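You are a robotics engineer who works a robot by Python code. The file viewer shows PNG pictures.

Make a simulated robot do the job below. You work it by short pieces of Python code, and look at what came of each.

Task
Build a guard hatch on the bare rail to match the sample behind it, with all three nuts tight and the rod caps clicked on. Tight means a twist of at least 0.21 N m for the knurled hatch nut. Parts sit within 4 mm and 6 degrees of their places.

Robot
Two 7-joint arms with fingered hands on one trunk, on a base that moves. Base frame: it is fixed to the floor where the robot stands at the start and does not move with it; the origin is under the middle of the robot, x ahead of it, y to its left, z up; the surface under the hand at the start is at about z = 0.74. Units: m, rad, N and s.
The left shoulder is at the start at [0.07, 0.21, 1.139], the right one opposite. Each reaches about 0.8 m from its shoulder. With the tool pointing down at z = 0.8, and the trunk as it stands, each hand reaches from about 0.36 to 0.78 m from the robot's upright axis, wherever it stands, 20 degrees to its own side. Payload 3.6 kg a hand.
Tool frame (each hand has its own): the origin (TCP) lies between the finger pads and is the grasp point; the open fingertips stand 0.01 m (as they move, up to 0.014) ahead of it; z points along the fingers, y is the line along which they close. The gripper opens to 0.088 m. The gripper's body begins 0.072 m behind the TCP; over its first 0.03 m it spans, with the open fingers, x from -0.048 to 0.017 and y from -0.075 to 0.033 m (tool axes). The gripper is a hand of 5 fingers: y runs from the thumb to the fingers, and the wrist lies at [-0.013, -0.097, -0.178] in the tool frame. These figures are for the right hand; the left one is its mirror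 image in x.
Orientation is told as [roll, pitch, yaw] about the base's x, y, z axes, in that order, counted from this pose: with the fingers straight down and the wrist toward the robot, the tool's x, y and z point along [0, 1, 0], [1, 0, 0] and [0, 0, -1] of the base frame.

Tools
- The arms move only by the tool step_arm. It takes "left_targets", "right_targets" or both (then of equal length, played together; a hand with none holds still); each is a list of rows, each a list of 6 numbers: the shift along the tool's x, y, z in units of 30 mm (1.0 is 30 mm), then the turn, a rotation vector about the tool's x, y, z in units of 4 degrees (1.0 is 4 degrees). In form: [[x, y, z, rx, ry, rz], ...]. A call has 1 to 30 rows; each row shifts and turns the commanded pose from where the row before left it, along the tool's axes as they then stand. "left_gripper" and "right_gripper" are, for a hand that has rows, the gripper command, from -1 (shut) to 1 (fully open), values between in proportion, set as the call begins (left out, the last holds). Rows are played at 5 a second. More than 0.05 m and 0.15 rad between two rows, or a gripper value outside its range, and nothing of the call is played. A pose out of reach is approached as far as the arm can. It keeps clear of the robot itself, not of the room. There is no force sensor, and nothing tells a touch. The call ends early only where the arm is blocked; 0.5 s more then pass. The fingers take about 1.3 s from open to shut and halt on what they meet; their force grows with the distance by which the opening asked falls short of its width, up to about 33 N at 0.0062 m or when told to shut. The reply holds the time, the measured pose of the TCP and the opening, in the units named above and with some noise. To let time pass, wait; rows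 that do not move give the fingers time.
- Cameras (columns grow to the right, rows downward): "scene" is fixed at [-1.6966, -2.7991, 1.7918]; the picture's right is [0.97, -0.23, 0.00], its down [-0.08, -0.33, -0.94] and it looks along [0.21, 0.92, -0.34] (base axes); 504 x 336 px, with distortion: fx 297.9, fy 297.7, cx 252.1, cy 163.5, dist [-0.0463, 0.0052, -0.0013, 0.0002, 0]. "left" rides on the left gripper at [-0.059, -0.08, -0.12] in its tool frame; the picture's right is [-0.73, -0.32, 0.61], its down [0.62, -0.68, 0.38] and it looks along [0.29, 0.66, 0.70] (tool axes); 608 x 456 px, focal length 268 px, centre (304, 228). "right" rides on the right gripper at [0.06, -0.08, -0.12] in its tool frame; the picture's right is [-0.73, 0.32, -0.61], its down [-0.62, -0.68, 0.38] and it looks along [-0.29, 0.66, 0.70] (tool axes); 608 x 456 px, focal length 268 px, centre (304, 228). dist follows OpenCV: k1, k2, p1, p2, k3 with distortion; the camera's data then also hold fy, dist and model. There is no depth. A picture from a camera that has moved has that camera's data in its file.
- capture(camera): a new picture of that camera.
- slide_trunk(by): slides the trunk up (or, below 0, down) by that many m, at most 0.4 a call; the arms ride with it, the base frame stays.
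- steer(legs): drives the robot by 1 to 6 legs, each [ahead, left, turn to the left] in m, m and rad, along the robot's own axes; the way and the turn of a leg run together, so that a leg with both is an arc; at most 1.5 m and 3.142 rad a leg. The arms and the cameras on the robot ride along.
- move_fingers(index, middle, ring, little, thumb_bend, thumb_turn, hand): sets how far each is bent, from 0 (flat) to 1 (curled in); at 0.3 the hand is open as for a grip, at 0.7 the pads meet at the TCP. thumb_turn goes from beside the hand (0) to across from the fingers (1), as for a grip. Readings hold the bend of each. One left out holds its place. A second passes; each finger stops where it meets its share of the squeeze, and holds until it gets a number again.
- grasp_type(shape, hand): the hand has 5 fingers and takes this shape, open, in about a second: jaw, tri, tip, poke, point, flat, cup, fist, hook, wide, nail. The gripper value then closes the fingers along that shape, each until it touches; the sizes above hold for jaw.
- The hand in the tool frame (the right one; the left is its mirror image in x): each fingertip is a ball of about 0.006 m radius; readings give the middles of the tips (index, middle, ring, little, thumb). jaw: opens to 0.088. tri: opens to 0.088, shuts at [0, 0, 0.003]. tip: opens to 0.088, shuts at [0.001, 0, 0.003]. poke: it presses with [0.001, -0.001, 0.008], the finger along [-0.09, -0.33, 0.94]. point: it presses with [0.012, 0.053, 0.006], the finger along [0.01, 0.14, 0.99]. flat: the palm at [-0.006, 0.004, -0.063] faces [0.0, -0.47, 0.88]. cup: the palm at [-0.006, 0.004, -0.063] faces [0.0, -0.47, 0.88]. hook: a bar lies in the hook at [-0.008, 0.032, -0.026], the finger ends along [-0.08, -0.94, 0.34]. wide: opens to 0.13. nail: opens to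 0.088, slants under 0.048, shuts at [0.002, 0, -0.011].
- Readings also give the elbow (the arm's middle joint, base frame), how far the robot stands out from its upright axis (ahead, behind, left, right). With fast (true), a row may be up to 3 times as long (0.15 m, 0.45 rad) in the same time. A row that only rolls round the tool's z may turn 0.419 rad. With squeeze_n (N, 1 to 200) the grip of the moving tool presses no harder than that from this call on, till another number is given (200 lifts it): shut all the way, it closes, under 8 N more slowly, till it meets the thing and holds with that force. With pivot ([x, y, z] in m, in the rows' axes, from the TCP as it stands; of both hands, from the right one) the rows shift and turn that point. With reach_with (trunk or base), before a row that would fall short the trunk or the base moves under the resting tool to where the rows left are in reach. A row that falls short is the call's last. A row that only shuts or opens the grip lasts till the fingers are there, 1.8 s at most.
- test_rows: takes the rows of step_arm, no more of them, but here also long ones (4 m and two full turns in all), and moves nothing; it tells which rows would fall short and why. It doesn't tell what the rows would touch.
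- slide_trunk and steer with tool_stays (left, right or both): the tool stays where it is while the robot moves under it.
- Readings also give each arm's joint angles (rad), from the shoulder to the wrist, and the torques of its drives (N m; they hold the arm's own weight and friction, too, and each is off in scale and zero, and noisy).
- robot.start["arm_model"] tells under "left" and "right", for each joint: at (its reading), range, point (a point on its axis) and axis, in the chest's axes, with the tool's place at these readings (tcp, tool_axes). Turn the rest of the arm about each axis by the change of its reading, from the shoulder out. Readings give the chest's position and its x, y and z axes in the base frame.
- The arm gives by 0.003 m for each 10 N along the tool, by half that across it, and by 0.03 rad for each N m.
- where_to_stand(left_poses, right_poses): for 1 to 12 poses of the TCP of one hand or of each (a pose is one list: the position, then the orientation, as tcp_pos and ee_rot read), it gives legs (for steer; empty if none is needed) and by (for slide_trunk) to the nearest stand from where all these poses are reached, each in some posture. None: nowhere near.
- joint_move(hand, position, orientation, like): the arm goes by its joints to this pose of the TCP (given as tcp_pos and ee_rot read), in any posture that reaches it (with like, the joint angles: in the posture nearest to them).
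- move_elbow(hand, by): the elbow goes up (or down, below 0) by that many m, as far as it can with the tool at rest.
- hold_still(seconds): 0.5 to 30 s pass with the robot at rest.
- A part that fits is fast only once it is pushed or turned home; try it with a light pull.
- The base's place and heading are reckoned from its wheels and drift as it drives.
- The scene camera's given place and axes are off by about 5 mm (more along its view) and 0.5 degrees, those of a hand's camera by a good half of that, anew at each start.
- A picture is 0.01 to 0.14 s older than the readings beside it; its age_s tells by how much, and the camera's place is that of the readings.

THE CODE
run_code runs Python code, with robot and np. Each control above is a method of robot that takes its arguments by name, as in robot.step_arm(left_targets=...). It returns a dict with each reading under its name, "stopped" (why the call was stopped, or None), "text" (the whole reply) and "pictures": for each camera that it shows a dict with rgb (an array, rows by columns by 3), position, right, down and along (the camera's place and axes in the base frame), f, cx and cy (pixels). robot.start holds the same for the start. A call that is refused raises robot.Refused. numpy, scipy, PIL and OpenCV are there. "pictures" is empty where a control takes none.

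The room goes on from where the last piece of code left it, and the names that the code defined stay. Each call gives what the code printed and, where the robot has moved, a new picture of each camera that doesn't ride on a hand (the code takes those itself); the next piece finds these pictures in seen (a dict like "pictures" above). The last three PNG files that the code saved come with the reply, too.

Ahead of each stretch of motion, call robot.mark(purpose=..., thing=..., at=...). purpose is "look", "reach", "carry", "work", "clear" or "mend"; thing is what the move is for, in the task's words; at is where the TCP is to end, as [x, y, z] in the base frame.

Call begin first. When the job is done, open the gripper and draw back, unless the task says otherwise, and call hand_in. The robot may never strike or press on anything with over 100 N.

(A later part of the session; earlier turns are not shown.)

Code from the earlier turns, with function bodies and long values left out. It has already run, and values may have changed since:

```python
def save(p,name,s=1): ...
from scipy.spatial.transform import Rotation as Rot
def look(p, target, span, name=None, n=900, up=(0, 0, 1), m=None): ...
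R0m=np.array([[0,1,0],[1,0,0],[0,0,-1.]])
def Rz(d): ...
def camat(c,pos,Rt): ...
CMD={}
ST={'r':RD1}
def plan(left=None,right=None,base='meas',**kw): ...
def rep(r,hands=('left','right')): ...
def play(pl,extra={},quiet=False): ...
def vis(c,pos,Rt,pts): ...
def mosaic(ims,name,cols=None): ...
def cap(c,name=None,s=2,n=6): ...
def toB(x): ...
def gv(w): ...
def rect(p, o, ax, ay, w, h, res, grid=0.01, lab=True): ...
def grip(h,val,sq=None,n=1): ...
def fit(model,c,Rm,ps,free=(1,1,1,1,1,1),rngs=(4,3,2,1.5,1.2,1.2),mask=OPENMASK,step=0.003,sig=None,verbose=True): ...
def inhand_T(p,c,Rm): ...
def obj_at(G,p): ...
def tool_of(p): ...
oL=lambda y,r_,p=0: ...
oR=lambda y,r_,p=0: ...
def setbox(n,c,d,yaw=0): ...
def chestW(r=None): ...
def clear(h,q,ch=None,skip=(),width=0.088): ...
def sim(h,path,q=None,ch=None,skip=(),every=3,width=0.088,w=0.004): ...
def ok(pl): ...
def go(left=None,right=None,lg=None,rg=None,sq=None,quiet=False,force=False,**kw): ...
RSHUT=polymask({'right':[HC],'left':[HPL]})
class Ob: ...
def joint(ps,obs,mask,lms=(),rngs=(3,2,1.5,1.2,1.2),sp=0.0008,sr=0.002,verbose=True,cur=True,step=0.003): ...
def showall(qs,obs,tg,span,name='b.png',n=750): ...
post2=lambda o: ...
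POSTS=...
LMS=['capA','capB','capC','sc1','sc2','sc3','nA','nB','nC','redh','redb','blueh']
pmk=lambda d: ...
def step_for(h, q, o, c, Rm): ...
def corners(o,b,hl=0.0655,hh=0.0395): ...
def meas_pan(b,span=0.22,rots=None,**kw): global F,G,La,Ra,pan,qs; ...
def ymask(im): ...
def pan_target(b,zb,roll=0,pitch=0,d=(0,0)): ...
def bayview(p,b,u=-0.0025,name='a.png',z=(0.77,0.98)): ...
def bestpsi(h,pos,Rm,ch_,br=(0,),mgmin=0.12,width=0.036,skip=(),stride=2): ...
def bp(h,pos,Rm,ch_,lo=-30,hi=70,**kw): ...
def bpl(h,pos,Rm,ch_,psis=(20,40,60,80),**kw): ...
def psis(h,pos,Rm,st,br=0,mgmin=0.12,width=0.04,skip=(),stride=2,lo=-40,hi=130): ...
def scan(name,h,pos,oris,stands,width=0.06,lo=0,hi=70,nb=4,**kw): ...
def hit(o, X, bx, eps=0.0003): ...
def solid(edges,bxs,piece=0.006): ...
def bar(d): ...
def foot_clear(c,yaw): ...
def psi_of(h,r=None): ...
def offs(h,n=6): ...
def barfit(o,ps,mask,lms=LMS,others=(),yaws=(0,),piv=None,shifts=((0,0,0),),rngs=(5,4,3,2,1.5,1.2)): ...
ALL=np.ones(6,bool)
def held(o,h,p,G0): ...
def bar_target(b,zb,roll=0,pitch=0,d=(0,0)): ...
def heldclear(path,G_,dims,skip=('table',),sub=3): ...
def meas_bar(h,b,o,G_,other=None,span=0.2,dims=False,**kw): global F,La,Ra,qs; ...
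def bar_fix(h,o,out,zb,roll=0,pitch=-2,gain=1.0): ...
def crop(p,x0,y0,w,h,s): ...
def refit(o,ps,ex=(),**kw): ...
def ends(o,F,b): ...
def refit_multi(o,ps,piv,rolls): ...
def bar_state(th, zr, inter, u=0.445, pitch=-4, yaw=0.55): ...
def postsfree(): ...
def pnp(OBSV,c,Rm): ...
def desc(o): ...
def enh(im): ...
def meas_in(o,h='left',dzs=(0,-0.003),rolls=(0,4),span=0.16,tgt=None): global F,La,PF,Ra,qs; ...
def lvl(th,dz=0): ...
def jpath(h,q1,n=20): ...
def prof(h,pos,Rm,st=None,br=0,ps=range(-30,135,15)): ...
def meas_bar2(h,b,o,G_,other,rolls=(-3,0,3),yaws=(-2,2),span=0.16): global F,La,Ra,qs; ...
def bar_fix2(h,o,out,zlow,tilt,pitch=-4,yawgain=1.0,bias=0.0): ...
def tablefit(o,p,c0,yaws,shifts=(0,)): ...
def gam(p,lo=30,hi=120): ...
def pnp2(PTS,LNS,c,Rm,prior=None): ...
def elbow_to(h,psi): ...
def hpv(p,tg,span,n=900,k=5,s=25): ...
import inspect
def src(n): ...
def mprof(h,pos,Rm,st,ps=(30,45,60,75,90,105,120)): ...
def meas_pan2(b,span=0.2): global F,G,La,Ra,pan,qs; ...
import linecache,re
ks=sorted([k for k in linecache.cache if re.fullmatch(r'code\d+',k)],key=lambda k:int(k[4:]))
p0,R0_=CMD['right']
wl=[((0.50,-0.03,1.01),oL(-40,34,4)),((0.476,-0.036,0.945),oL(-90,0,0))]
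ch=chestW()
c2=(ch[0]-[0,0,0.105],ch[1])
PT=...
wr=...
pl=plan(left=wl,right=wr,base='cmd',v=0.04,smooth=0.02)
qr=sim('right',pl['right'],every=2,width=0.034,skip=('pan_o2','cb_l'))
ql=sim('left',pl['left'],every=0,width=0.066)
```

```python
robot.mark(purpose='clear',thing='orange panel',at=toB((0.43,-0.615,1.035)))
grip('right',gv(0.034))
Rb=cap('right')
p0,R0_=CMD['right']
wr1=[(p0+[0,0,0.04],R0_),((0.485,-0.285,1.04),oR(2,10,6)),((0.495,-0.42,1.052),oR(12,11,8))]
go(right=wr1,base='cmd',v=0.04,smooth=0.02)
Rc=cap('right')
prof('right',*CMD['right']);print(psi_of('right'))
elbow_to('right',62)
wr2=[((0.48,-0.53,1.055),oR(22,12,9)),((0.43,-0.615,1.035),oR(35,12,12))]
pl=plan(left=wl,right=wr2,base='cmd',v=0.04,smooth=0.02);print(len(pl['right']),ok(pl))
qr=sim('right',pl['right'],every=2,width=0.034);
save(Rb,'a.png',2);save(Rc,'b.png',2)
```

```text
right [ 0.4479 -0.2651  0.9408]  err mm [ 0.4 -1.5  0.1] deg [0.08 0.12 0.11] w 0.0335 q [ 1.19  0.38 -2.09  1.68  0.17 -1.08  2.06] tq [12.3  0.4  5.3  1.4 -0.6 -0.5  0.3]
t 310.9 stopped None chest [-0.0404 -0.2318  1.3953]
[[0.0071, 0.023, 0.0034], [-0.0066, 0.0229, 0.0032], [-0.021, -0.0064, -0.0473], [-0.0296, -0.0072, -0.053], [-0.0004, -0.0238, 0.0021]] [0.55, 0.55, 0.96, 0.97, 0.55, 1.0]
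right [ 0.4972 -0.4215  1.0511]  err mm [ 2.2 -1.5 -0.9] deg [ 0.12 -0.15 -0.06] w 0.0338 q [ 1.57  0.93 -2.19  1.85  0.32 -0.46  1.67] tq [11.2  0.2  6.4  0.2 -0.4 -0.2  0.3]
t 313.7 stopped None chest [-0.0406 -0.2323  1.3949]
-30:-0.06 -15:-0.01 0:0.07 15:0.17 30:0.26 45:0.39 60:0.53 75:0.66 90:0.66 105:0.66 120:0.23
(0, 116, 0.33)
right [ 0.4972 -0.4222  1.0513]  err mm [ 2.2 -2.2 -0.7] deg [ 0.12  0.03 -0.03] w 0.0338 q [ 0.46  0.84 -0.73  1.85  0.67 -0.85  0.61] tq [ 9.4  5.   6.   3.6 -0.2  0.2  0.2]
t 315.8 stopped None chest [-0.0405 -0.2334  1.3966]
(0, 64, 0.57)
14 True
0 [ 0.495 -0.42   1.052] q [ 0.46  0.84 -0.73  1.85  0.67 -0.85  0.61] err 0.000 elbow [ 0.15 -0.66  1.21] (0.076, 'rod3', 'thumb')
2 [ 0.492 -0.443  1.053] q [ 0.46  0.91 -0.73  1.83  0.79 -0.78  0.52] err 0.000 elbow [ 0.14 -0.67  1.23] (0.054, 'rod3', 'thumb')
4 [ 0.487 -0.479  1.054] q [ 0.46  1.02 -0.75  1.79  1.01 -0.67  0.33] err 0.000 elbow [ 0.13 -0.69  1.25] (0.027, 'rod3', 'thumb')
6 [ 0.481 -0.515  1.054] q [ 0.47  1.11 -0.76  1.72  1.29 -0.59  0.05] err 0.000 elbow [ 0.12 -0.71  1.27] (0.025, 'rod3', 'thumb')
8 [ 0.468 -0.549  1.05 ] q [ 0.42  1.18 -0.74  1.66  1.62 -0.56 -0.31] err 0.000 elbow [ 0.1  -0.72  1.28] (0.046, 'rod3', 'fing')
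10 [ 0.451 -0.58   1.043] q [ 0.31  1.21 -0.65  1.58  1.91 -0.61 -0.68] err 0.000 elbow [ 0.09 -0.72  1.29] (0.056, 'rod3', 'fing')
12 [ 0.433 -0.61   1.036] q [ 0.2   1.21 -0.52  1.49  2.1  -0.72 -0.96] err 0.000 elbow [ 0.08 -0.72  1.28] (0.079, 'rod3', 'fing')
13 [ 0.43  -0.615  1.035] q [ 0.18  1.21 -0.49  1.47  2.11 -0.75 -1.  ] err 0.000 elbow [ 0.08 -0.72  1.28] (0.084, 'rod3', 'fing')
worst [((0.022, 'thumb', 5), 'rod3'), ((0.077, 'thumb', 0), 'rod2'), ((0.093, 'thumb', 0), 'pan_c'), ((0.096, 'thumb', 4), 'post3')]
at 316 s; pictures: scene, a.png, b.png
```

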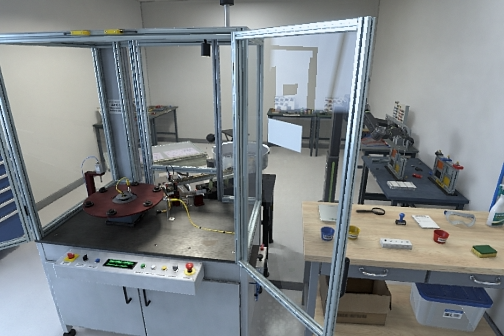

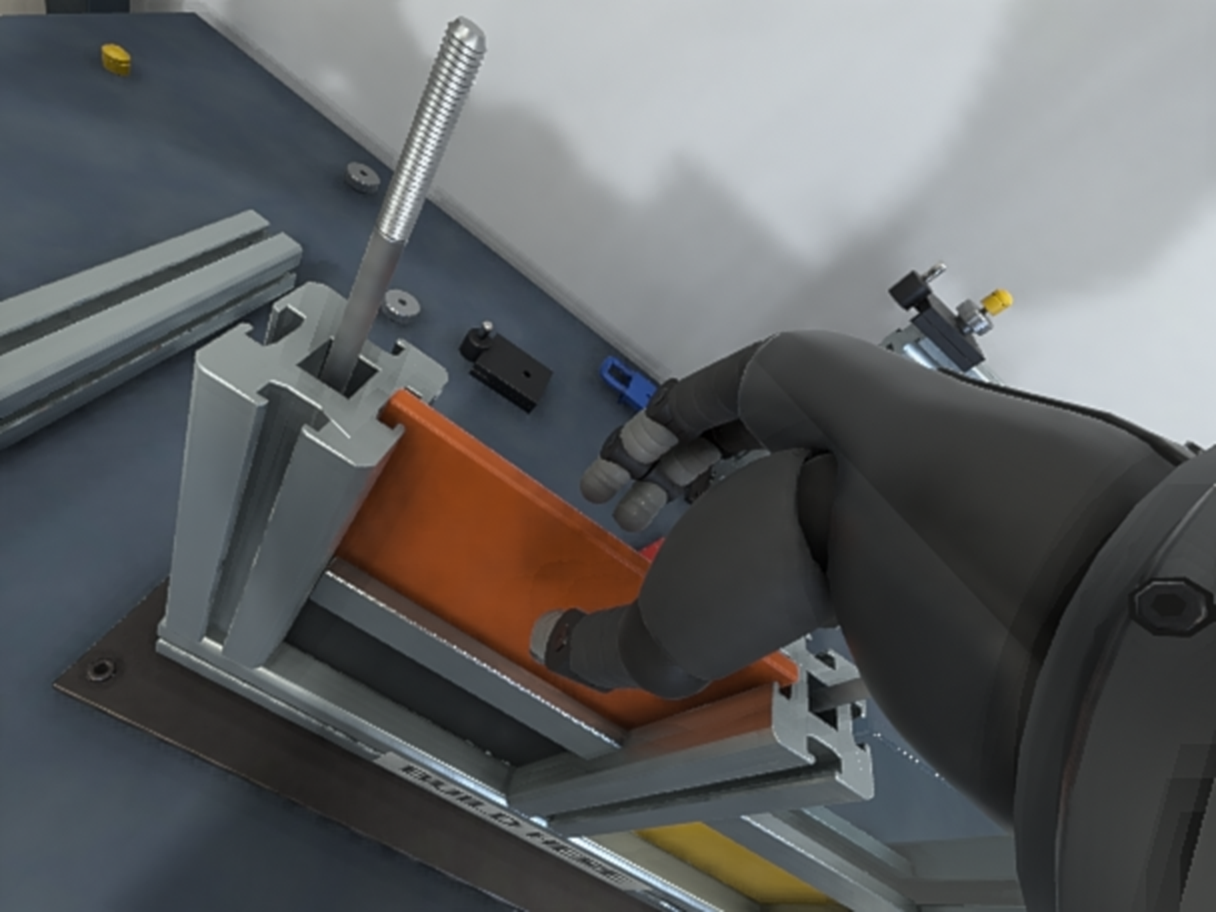

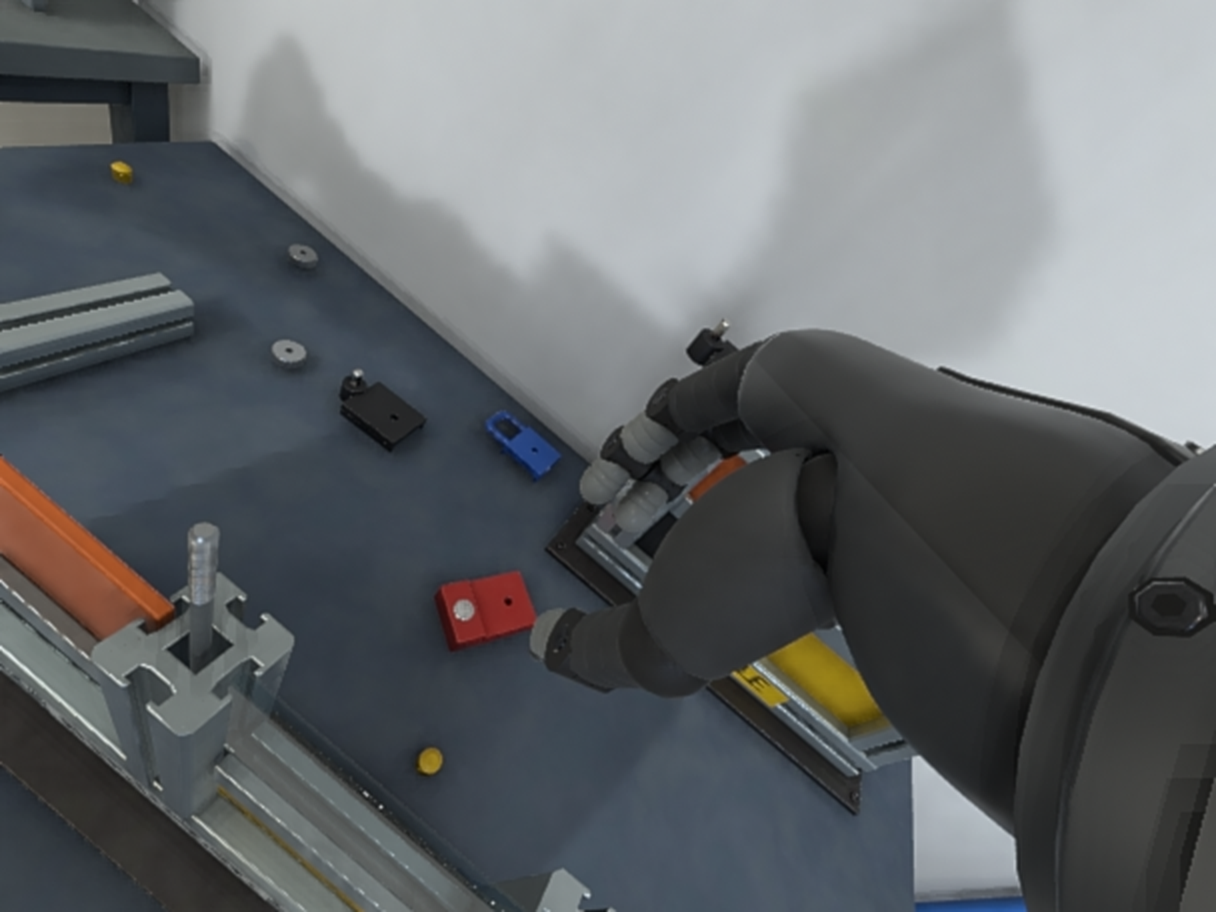

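```python
robot.mark(purpose='reach',thing='top rail',at=toB((0.476,-0.036,0.7635)))
play(pl,{'left_gripper':gv(0.066)})
Ra=cap('right');La0=cap('left')
r=robot.slide_trunk(by=-0.10);CMD.clear();rep(r)
La=cap('left','a.png',s=2);Rb2=cap('right');save(Ra,'b.png',2);save(La0,'c.png',2)
print(psi_of('left'),psi_of('right'))
```

```text
left [ 0.4767 -0.0349  0.9461]  err mm [0.7 1.1 1.1] deg [ 0.08  0.02 -0.07] w 0.0648 q [ 0.68  0.58 -0.83  1.1   1.52 -1.23 -1.44] tq [11.2  4.9  3.5  2.2  0.5 -0.1 -0.1]
right [ 0.4322 -0.6164  1.0326]  err mm [ 2.2 -1.4 -2.4] deg [ 0.1  -0.11 -0.07] w 0.0338 q [ 0.17  1.2  -0.48  1.47  2.1  -0.75 -0.99] tq [ 6.5 12.   6.4  1.7  0.4 -0.1  0.3]
t 319.7 stopped None chest [-0.0417 -0.2345  1.3952]
left [ 0.477  -0.0335  0.8453]  w 0.0648 q [ 0.69  0.59 -0.85  1.1   1.54 -1.22 -1.44] tq [11.2  4.1  3.4  2.1  0.5  0.  -0.1]
right [ 0.4326 -0.616   0.9325]  w 0.0338 q [ 0.18  1.21 -0.49  1.47  2.11 -0.75 -1.  ] tq [ 6.6 11.5  6.6  1.4  0.3 -0.2  0.2]
t 321.4 stopped None chest [-0.0401 -0.2341  1.2958]
(0, 59, 0.19) (0, 88, 0.66)
at 321 s; pictures: scene, a.png, b.png, c.png
```

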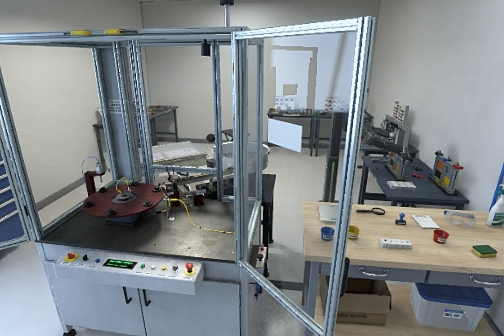

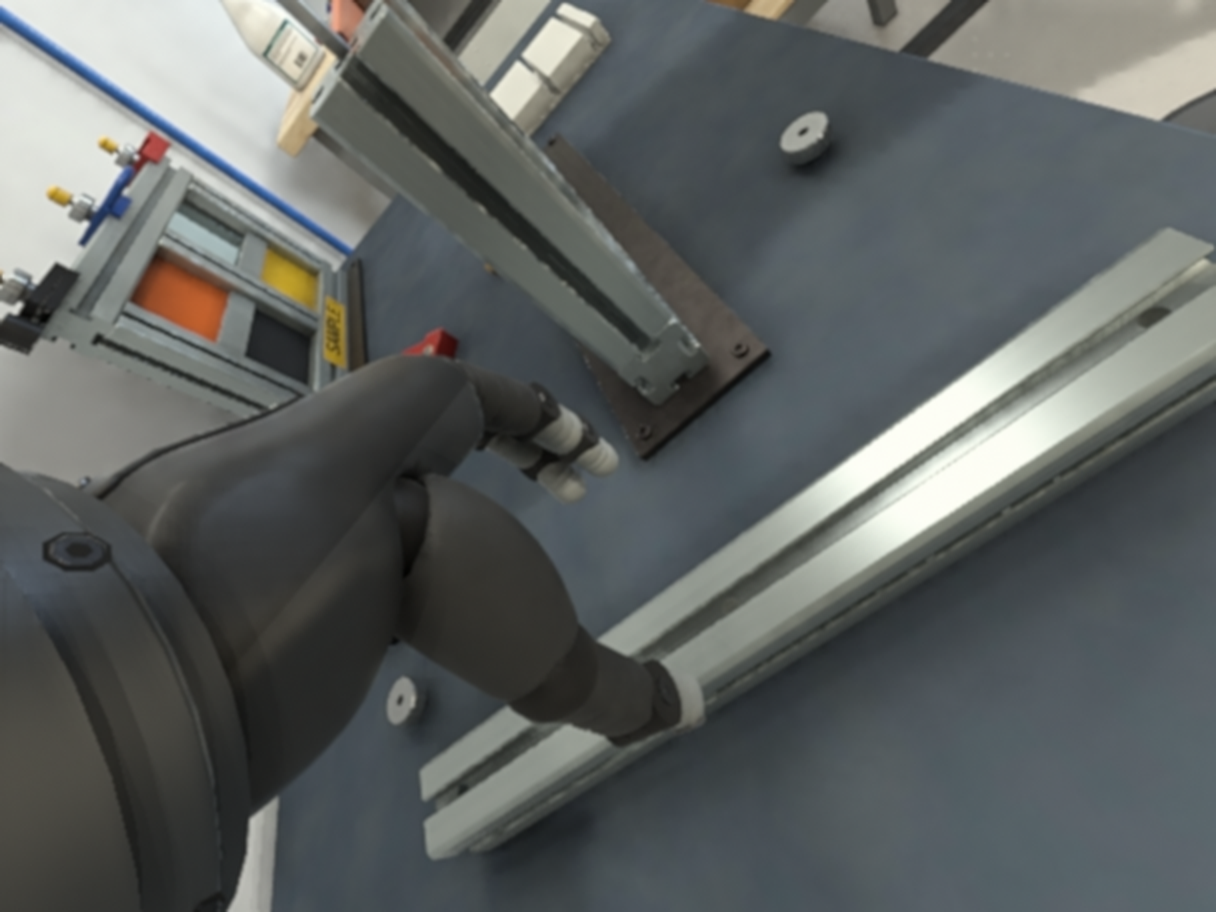

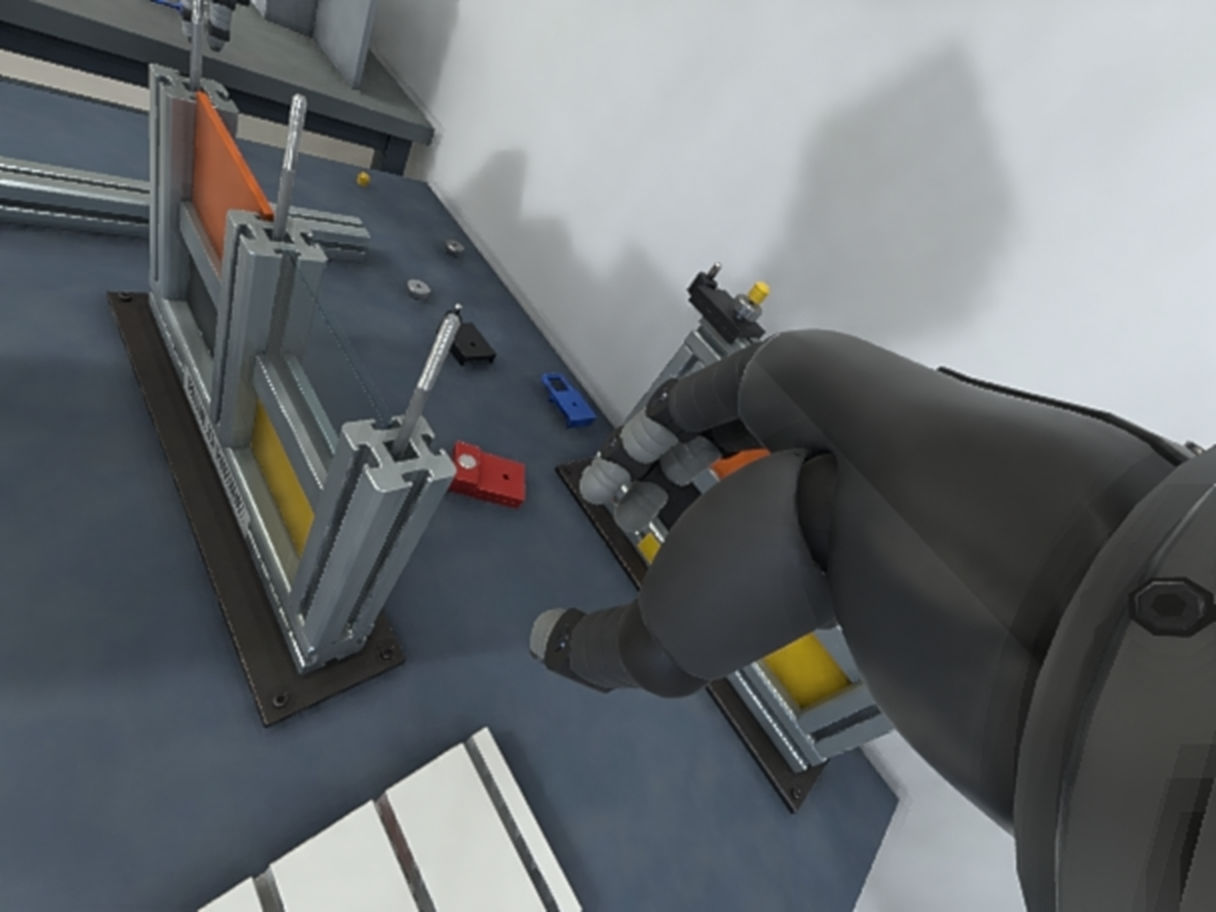

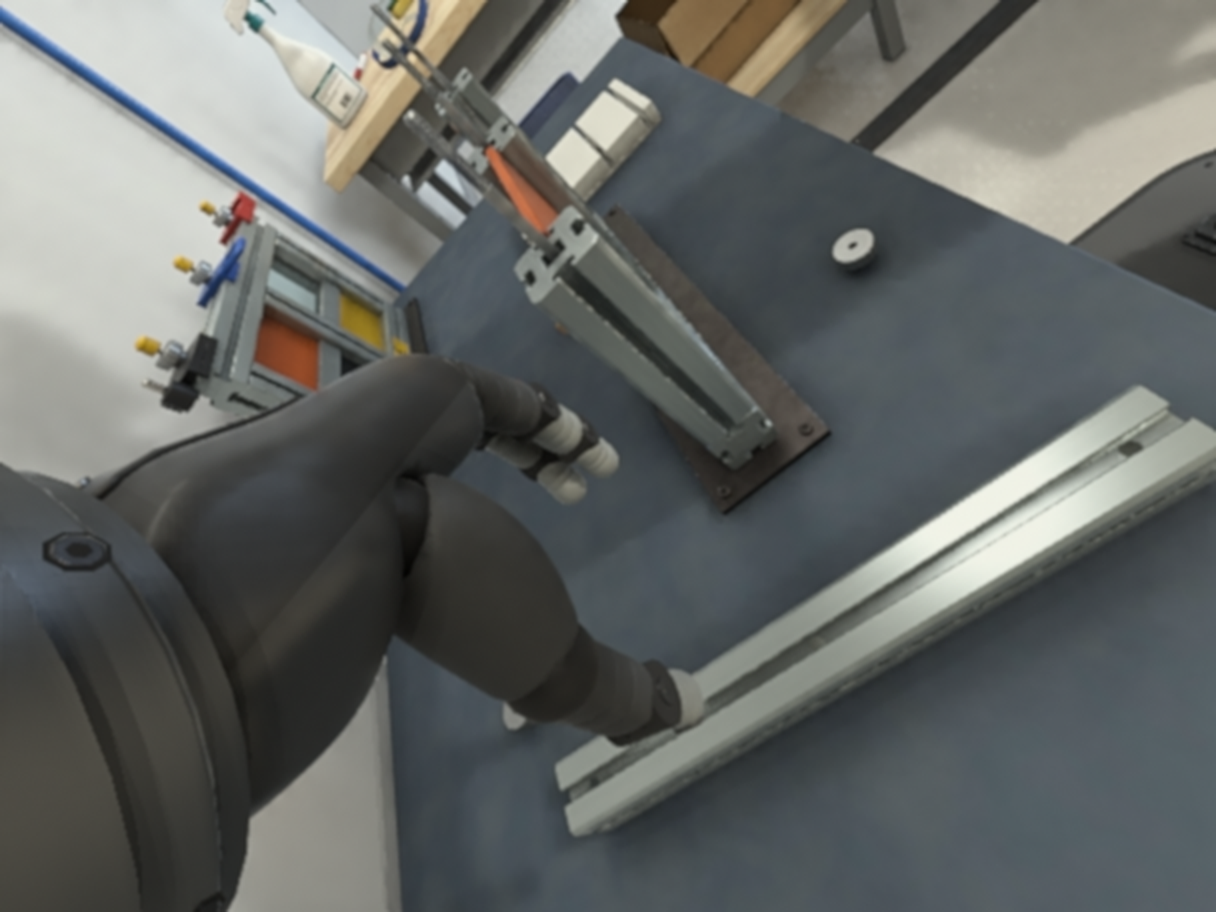

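```python
mk=POSTS[0].mk
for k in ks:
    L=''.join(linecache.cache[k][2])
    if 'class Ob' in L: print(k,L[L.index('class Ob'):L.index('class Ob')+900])
print(mk, POSTS[0].dims,POSTS[0].occ)
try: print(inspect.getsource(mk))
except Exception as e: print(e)
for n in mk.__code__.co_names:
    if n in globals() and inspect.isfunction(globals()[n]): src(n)
ims=[]
for p in (La0,La):
    for uu in (0.316,0.476,0.636):
        ims.append(rect(p,(uu,-0.036,0.7733),(0,-1,0),(1,0,0),(-0.03,0.03),(-0.03,0.03),0.00015,grid=0.01))
mosaic(ims,'a.png',3)
```

```text
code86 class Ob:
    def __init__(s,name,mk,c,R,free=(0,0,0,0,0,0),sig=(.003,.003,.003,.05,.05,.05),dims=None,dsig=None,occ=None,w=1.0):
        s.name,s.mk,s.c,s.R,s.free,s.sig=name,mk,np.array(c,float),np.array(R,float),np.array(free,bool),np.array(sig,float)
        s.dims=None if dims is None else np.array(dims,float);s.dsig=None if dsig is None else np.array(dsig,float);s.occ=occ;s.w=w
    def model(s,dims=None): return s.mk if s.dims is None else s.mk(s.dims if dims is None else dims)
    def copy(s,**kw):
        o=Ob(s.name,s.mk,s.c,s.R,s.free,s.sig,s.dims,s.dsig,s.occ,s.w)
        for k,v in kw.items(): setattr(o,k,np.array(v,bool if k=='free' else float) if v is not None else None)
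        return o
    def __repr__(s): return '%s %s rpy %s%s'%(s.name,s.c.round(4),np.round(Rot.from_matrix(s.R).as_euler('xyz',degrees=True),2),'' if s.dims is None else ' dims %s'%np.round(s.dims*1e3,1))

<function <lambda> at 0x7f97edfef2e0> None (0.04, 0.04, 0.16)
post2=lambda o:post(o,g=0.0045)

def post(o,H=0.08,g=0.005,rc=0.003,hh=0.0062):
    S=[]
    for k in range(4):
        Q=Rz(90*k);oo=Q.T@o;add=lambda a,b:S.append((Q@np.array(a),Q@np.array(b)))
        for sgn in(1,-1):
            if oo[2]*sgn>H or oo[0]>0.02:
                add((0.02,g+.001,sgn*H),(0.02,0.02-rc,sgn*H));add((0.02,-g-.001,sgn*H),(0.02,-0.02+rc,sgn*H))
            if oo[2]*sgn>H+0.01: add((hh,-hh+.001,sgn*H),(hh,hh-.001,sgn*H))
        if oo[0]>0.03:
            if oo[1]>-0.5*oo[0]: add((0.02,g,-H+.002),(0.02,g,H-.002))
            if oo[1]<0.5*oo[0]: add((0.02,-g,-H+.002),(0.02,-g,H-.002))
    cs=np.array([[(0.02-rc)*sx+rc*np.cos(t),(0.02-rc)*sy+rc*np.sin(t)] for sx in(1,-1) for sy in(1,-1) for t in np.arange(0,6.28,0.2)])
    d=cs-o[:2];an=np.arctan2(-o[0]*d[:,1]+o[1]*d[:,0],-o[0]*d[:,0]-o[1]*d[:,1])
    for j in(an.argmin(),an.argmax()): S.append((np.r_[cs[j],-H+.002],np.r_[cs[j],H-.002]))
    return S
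at 321 s; pictures: a.png
```

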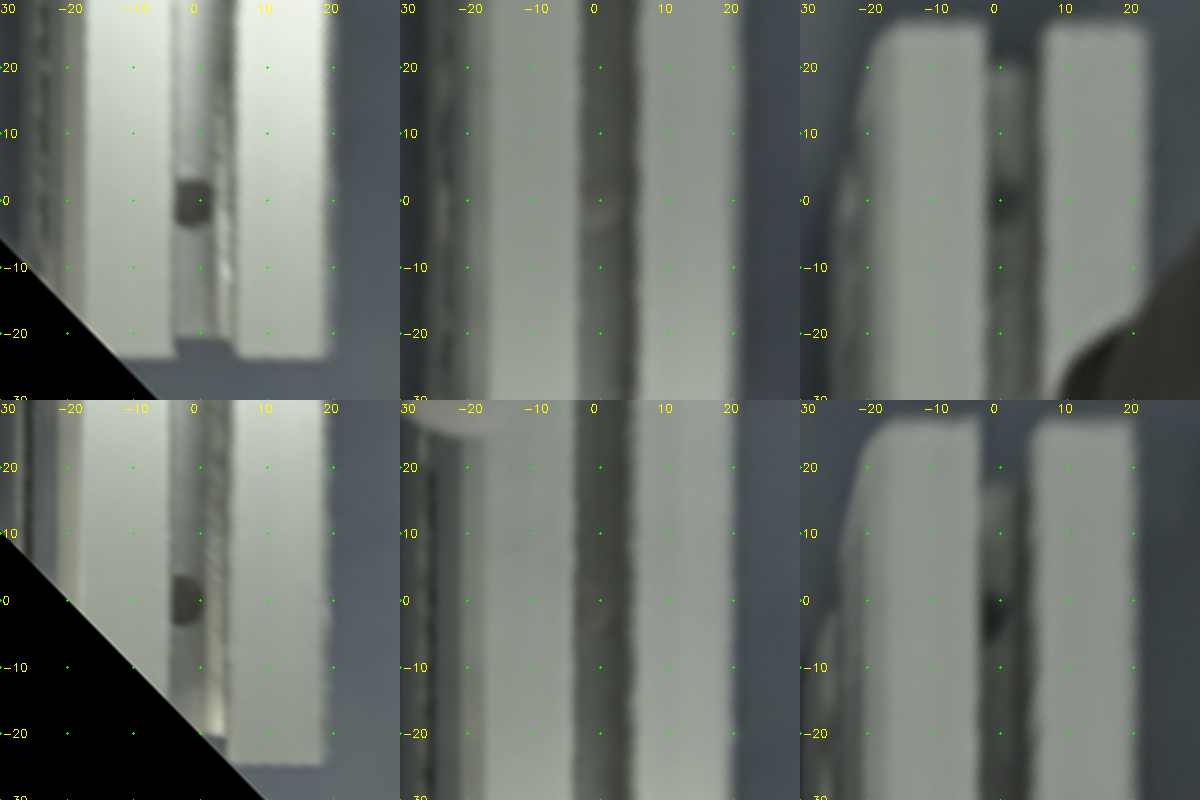

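```python
def railm(o,H=0.18,g=0.0042,rc=0.003):
    # rail frame: y long, z up
    S=[];hole=[]
    for k in range(4):
        Q=Rot.from_euler('y',90*k,degrees=True).as_matrix();oo=Q.T@o;add=lambda a,b:S.append((Q@np.array(a),Q@np.array(b)))
        for sgn in(1,-1):
            if oo[1]*sgn>H or oo[0]>0.02:
                add((0.02,sgn*H,g+.001),(0.02,sgn*H,0.02-rc));add((0.02,sgn*H,-g-.001),(0.02,sgn*H,-0.02+rc))
        if oo[0]>0.03:
            if oo[2]>-0.3*oo[0]: add((0.02,-H+.002,g),(0.02,H-.002,g))
            if oo[2]<0.3*oo[0]: add((0.02,-H+.002,-g),(0.02,H-.002,-g))
    cs=np.array([[(0.02-rc)*sx+rc*np.cos(t),(0.02-rc)*sy+rc*np.sin(t)] for sx in(1,-1) for sy in(1,-1) for t in np.arange(0,6.28,0.2)])
    o2=o[[0,2]];d=cs-o2;an=np.arctan2(-o2[0]*d[:,1]+o2[1]*d[:,0],-o2[0]*d[:,0]-o2[1]*d[:,1])
    for j in(an.argmin(),an.argmax()): S.append((np.array([cs[j,0],-H+.002,cs[j,1]]),np.array([cs[j,0],H-.002,cs[j,1]])))
    return S
rail=Ob('rail',railm,(0.4758,-0.035,0.7605),Rz(-90),free=(1,1,0,0,0,1),occ=(0.04,0.36,0.04))
qs,F=joint([La,La0],POSTS+[rail],RSHUT,LMS,cur=False);rail=F['rail']
showall(qs,[rail],rail.c,[0.62,0.5])
print(tool_of(qs[0])[0],tool_of(La)[0]);print(ST['r']['left_fingertips'])
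```

```text
E mm/mrad [[-0.8, -1.0, -0.0, -2.5, -0.6, 1.6], [0.1, 0.6, 0.2, -1.5, 0.4, -0.8]] lm [(0, 'sc2'), (0, 'sc3'), (0, 'nB'), (0, 'nC'), (1, 'sc1'), (1, 'sc2'), (1, 'sc3'), (1, 'nC')]
  post1 [ 0.4442 -0.1849  0.8685] rpy [0.   0.   0.68] n [139, 185]
  post2 [ 0.4464 -0.3445  0.8685] rpy [0.   0.   1.17] n [55, 108]
  post3 [ 0.4465 -0.505   0.8685] rpy [0.  0.  0.9] n [36, 120]
  rail [ 0.476  -0.0346  0.7605] rpy [  0.     0.   -90.15] n [262, 325]
[ 0.4773 -0.0341  0.8462] [ 0.477  -0.0335  0.8453]
[[-0.008, 0.0394, 0.0039], [0.0076, 0.0382, 0.0032], [0.0209, -0.0059, -0.0467], [0.0308, -0.0069, -0.0516], [-0.0004, -0.0397, 0.0014]]
at 321 s; pictures: b.png
```

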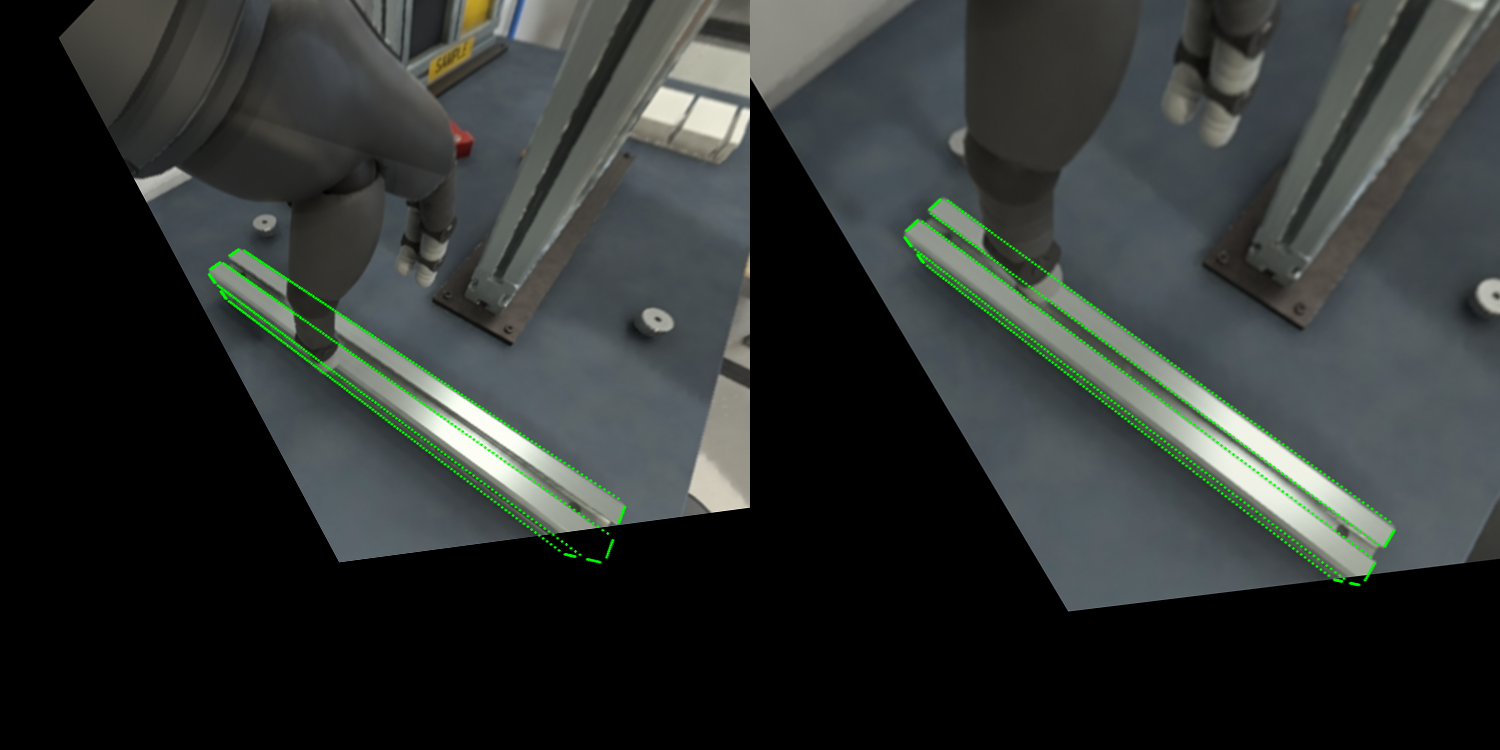

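```python
robot.mark(purpose='reach',thing='top rail',at=toB((0.476,-0.0346,0.7635)))
elbow_to('left',98)
go(left=[((0.476,-0.0346,0.79),oL(-90.15,0,0),0.025),((0.476,-0.0346,0.7635),oL(-90.15,0,0),0.012)],smooth=0.005)
La=cap('left','a.png',s=2)
qs,F=joint([La],POSTS+[rail.copy(free=(0,0,0,0,0,0))],RSHUT,LMS,cur=False)
print(tool_of(qs[0])[0],inhand_T(qs[0],rail.c,rail.R),psi_of('left'))
showall(qs,[rail],rail.c,[0.25])
```

```text
left [ 0.477  -0.0341  0.845 ]  w 0.0648 q [ 1.06  0.7  -1.6   1.11  2.11 -0.9  -1.53] tq [12.2  3.2  3.7 -0.   0.5 -0.1 -0.1]
t 322.9 stopped None chest [-0.041  -0.2333  1.2938]
(0, 96, 0.51)
left [ 0.4767 -0.0356  0.7642]  err mm [ 0.7 -1.   0.7] deg [ 0.1  -0.22  0.13] w 0.0648 q [ 0.89  0.47 -1.49  0.68  2.16 -0.95 -1.81] tq [11.9  3.3  2.9  0.   0.4 -0.1 -0.2]
t 324.6 stopped None chest [-0.0409 -0.2337  1.2938]
E mm/mrad [[-1.1, 0.5, -2.8, 1.8, 1.1, -1.9]] lm []
  post1 [ 0.4441 -0.1849  0.8685] rpy [0.   0.   0.51] n [87]
  post2 [ 0.4458 -0.3448  0.8685] rpy [0.   0.   0.12] n [38]
  post3 [ 0.4465 -0.505   0.8685] rpy [0.   0.   0.06] n [28]
[ 0.4766 -0.0339  0.7666] (array([-0.0007,  0.0006,  0.0061]), array([[-0.002 ,  1.    ,  0.0012],
       [ 1.    ,  0.002 , -0.0006],
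       [-0.0006,  0.0012, -1.    ]])) (0, 92, 0.47)
at 325 s; pictures: scene, a.png, b.png
```

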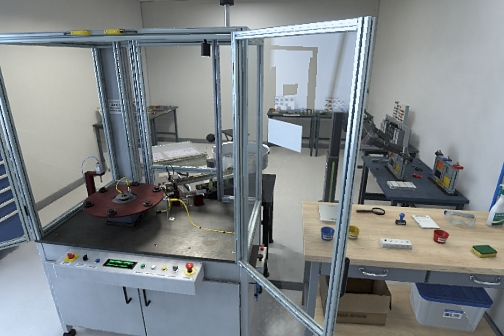

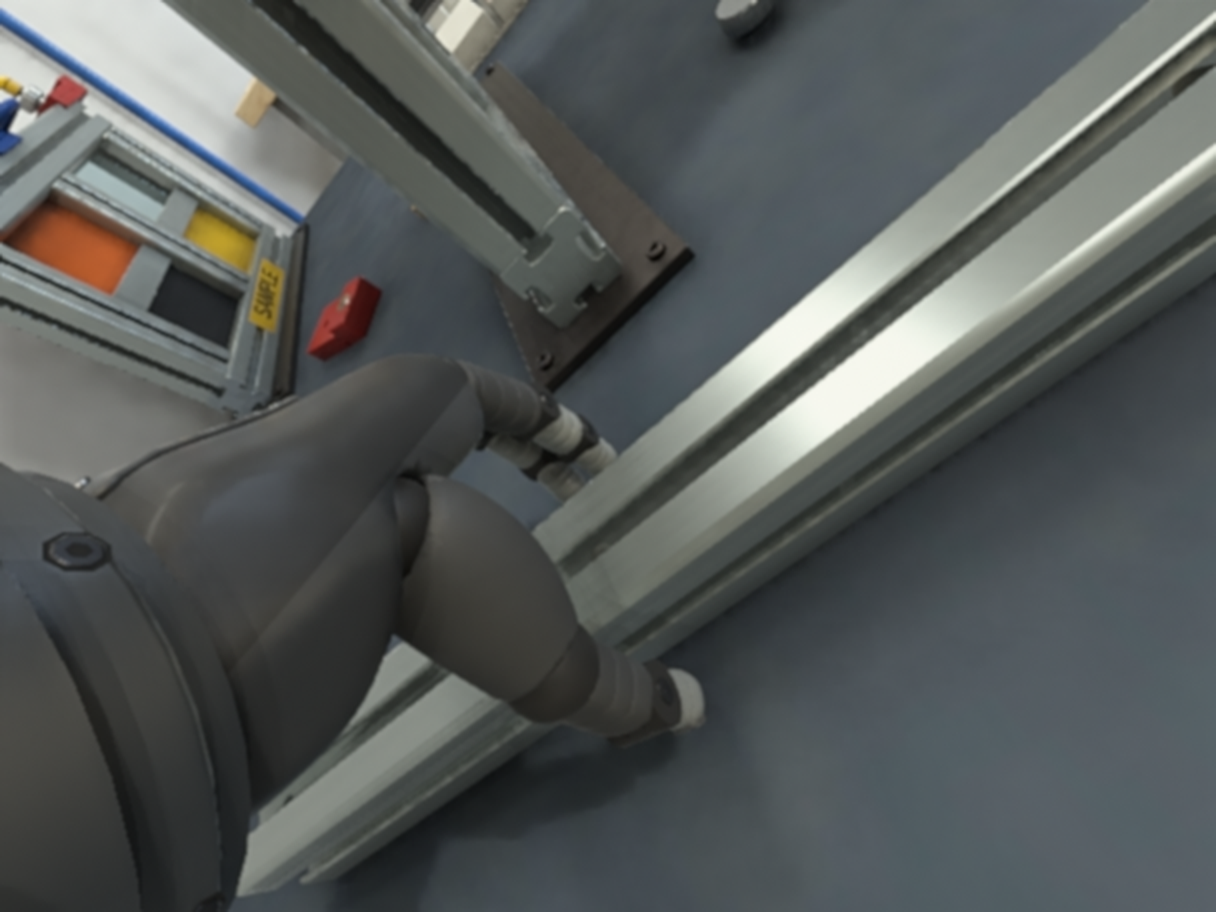

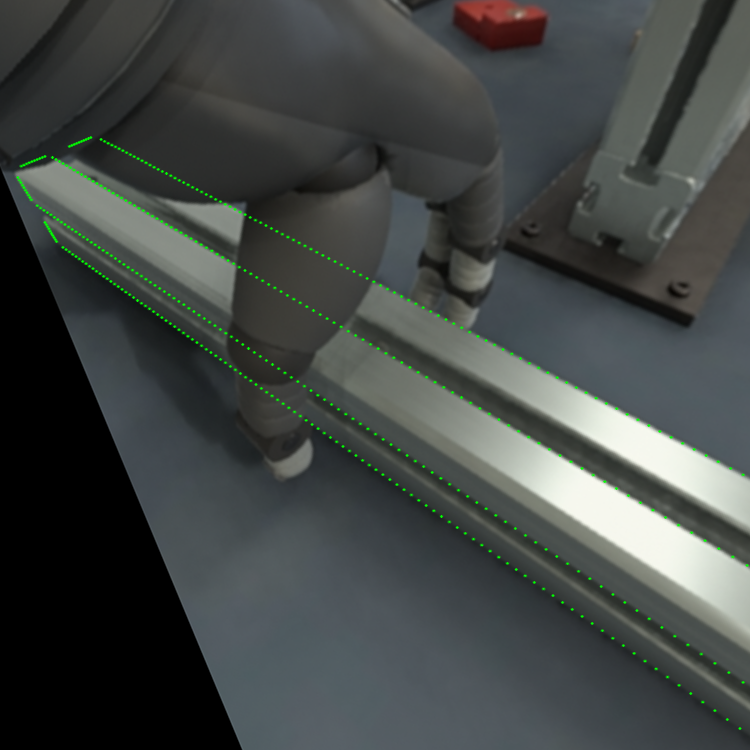

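```python
p0,R0_=CMD['left']
go(left=[(p0+[-0.0003,0.0005,-0.0014],R0_)],base='cmd',n=1,lg=gv(0.050),quiet=True)
r=grip('left',gv(0.0285),sq=200)
La=cap('left','a.png',s=2)
rl=rail.copy(free=ALL)
qs,F=joint([La],POSTS+[rl],RSHUT,LMS,cur=False);GR=inhand_T(qs[0],F['rail'].c,F['rail'].R)
print(GR[0],Rot.from_matrix(R0m@GR[1]).as_euler('xyz',degrees=True))
look(La,rail.c,0.1,'b.png')
```

```text
left [ 0.4772 -0.0347  0.7618]  err mm [ 1.5 -0.6 -0.3] deg [ 0.07 -0.12  0.21] w 0.0284 q [ 0.89  0.47 -1.49  0.66  2.16 -0.95 -1.81] tq [12.1  3.9  2.5 -0.1  0.4  0.2 -0.1]
t 326.9 stopped None chest [-0.0408 -0.2351  1.2938]
[[-0.008, 0.0231, 0.0031], [0.0056, 0.0232, 0.0028], [0.0198, -0.0058, -0.0515], [0.0294, -0.0057, -0.0555], [-0.0008, -0.0248, 0.0018]] [0.55, 0.55, 0.99, 1.0, 0.55, 1.0]
E mm/mrad [[-0.3, 0.1, -0.4, -0.1, -0.4, -0.3]] lm [(0, 'redb')]
  post1 [ 0.4444 -0.1851  0.8685] rpy [0.  0.  0.5] n [77]
  post2 [ 0.4456 -0.3448  0.8685] rpy [ 0.    0.   -0.15] n [29]
  post3 [ 0.4468 -0.505   0.8685] rpy [0.   0.   0.18] n [26]
  rail [ 0.4753 -0.0349  0.7584] rpy [  0.27  -0.12 -89.96] n [232]
[-0.0021  0.0005  0.0038] [ 0.1412 -0.1843 -0.0488]
at 327 s; pictures: scene, a.png, b.png
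```

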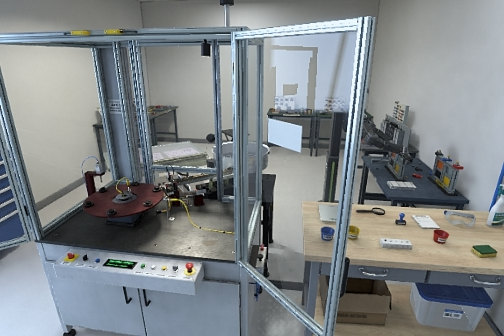

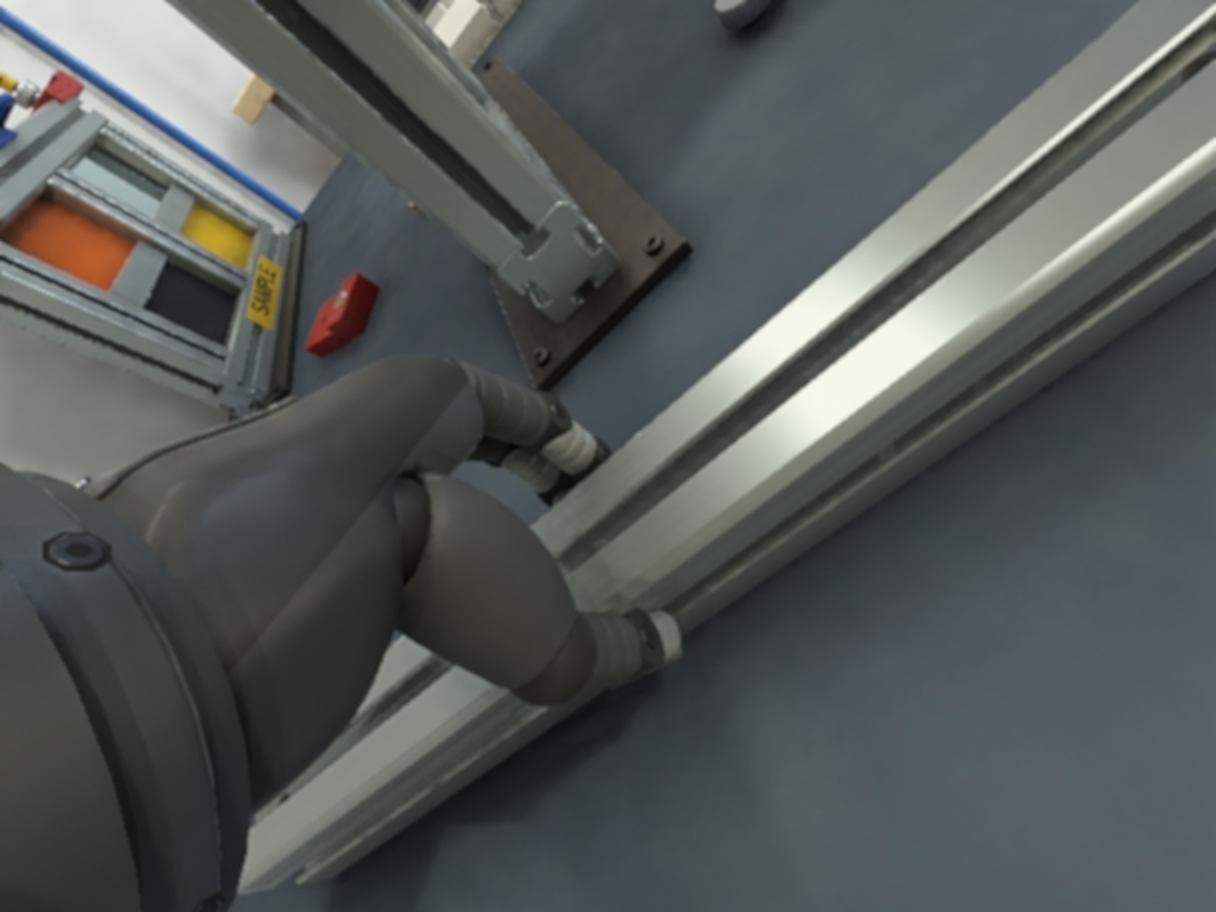

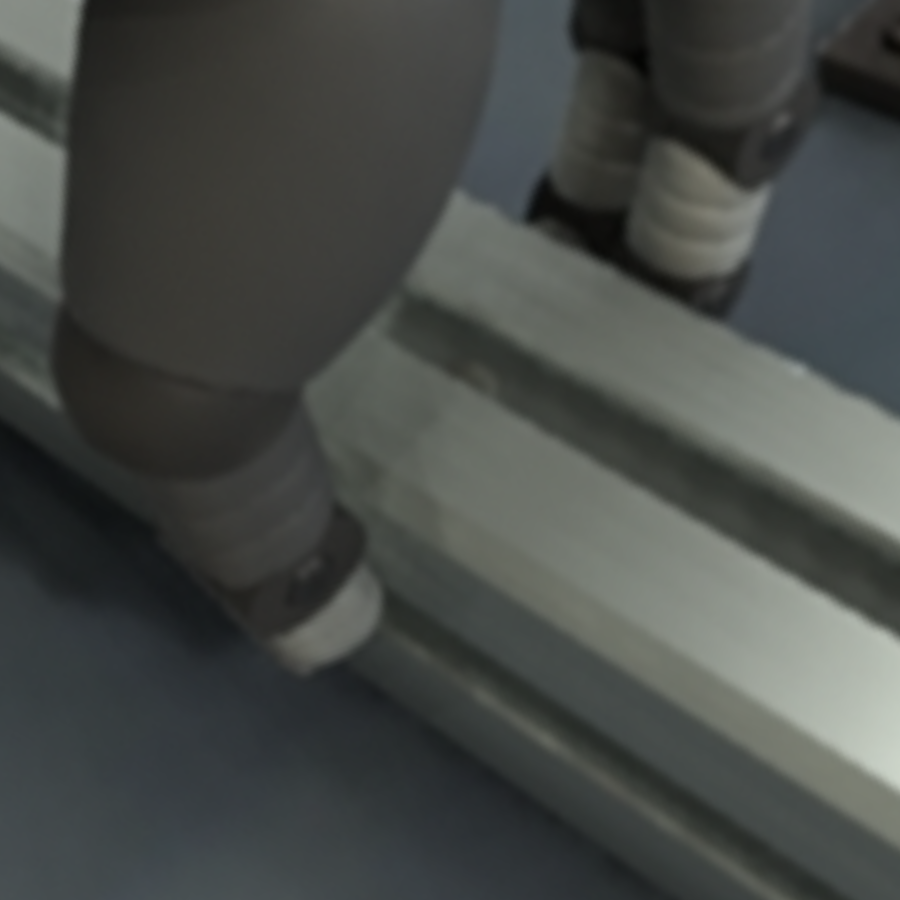

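```python
def railG(h='left',p=None,G0=None,show_=False):
    p=p or cap(h,n=3);G0=G0 or GR;c,Rm=obj_at(G0,p)
    c,Rm=fit(railm,c,Rm,[p],mask=RSHUT,rngs=(6,4,3,2,1.5,1.2,1.2),verbose=False)[:2];G_=inhand_T(p,c,Rm)
    print('t',robot.capture(camera=h).get('time_s'),'G',G_[0].round(4),Rot.from_matrix(R0m@G_[1]).as_euler('xyz',degrees=True).round(2),'world',c.round(4),Rot.from_matrix(Rm).as_euler('xyz',degrees=True).round(2))
    if show_: showall([p],[rail.copy(c=c,R=Rm,free=ALL)],c,[0.45])
    return G_
robot.mark(purpose='carry',thing='top rail',at=toB((0.4458,-0.3447,0.972)))
p0,R0_=CMD['left']
r=go(left=[(p0+[0,0,0.022],R0_,0.008)],base='cmd')
print(r['left_fingertips'])
GR=railG(show_=True)
GR=railG()
La=cap('left','a.png',s=2)
```

```text
left [ 0.4741 -0.0346  0.7846]  err mm [-1.6 -0.5  0.5] deg [ 0.13 -0.15  0.07] w 0.0319 q [ 0.94  0.55 -1.56  0.83  2.17 -0.9  -1.72] tq [14.6  3.3  4.2  0.3  0.8 -0.4 -0.1]
t 328.5 stopped None chest [-0.0404 -0.2336  1.2939]
[[-0.0075, 0.0225, 0.0041], [0.0076, 0.0233, 0.0037], [0.0208, -0.0036, -0.0537], [0.0314, -0.004, -0.0587], [0.0005, -0.0252, 0.003]]
t None G [-0.011  0.     0.006] [0.47 0.64 0.42] world [ 0.4631 -0.0346  0.7786] [  0.62   0.77 -89.66]
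t None G [-0.0112  0.      0.0059] [0.49 0.62 0.42] world [ 0.4629 -0.0346  0.7787] [  0.64   0.75 -89.65]
at 329 s; pictures: scene, b.png, a.png
```

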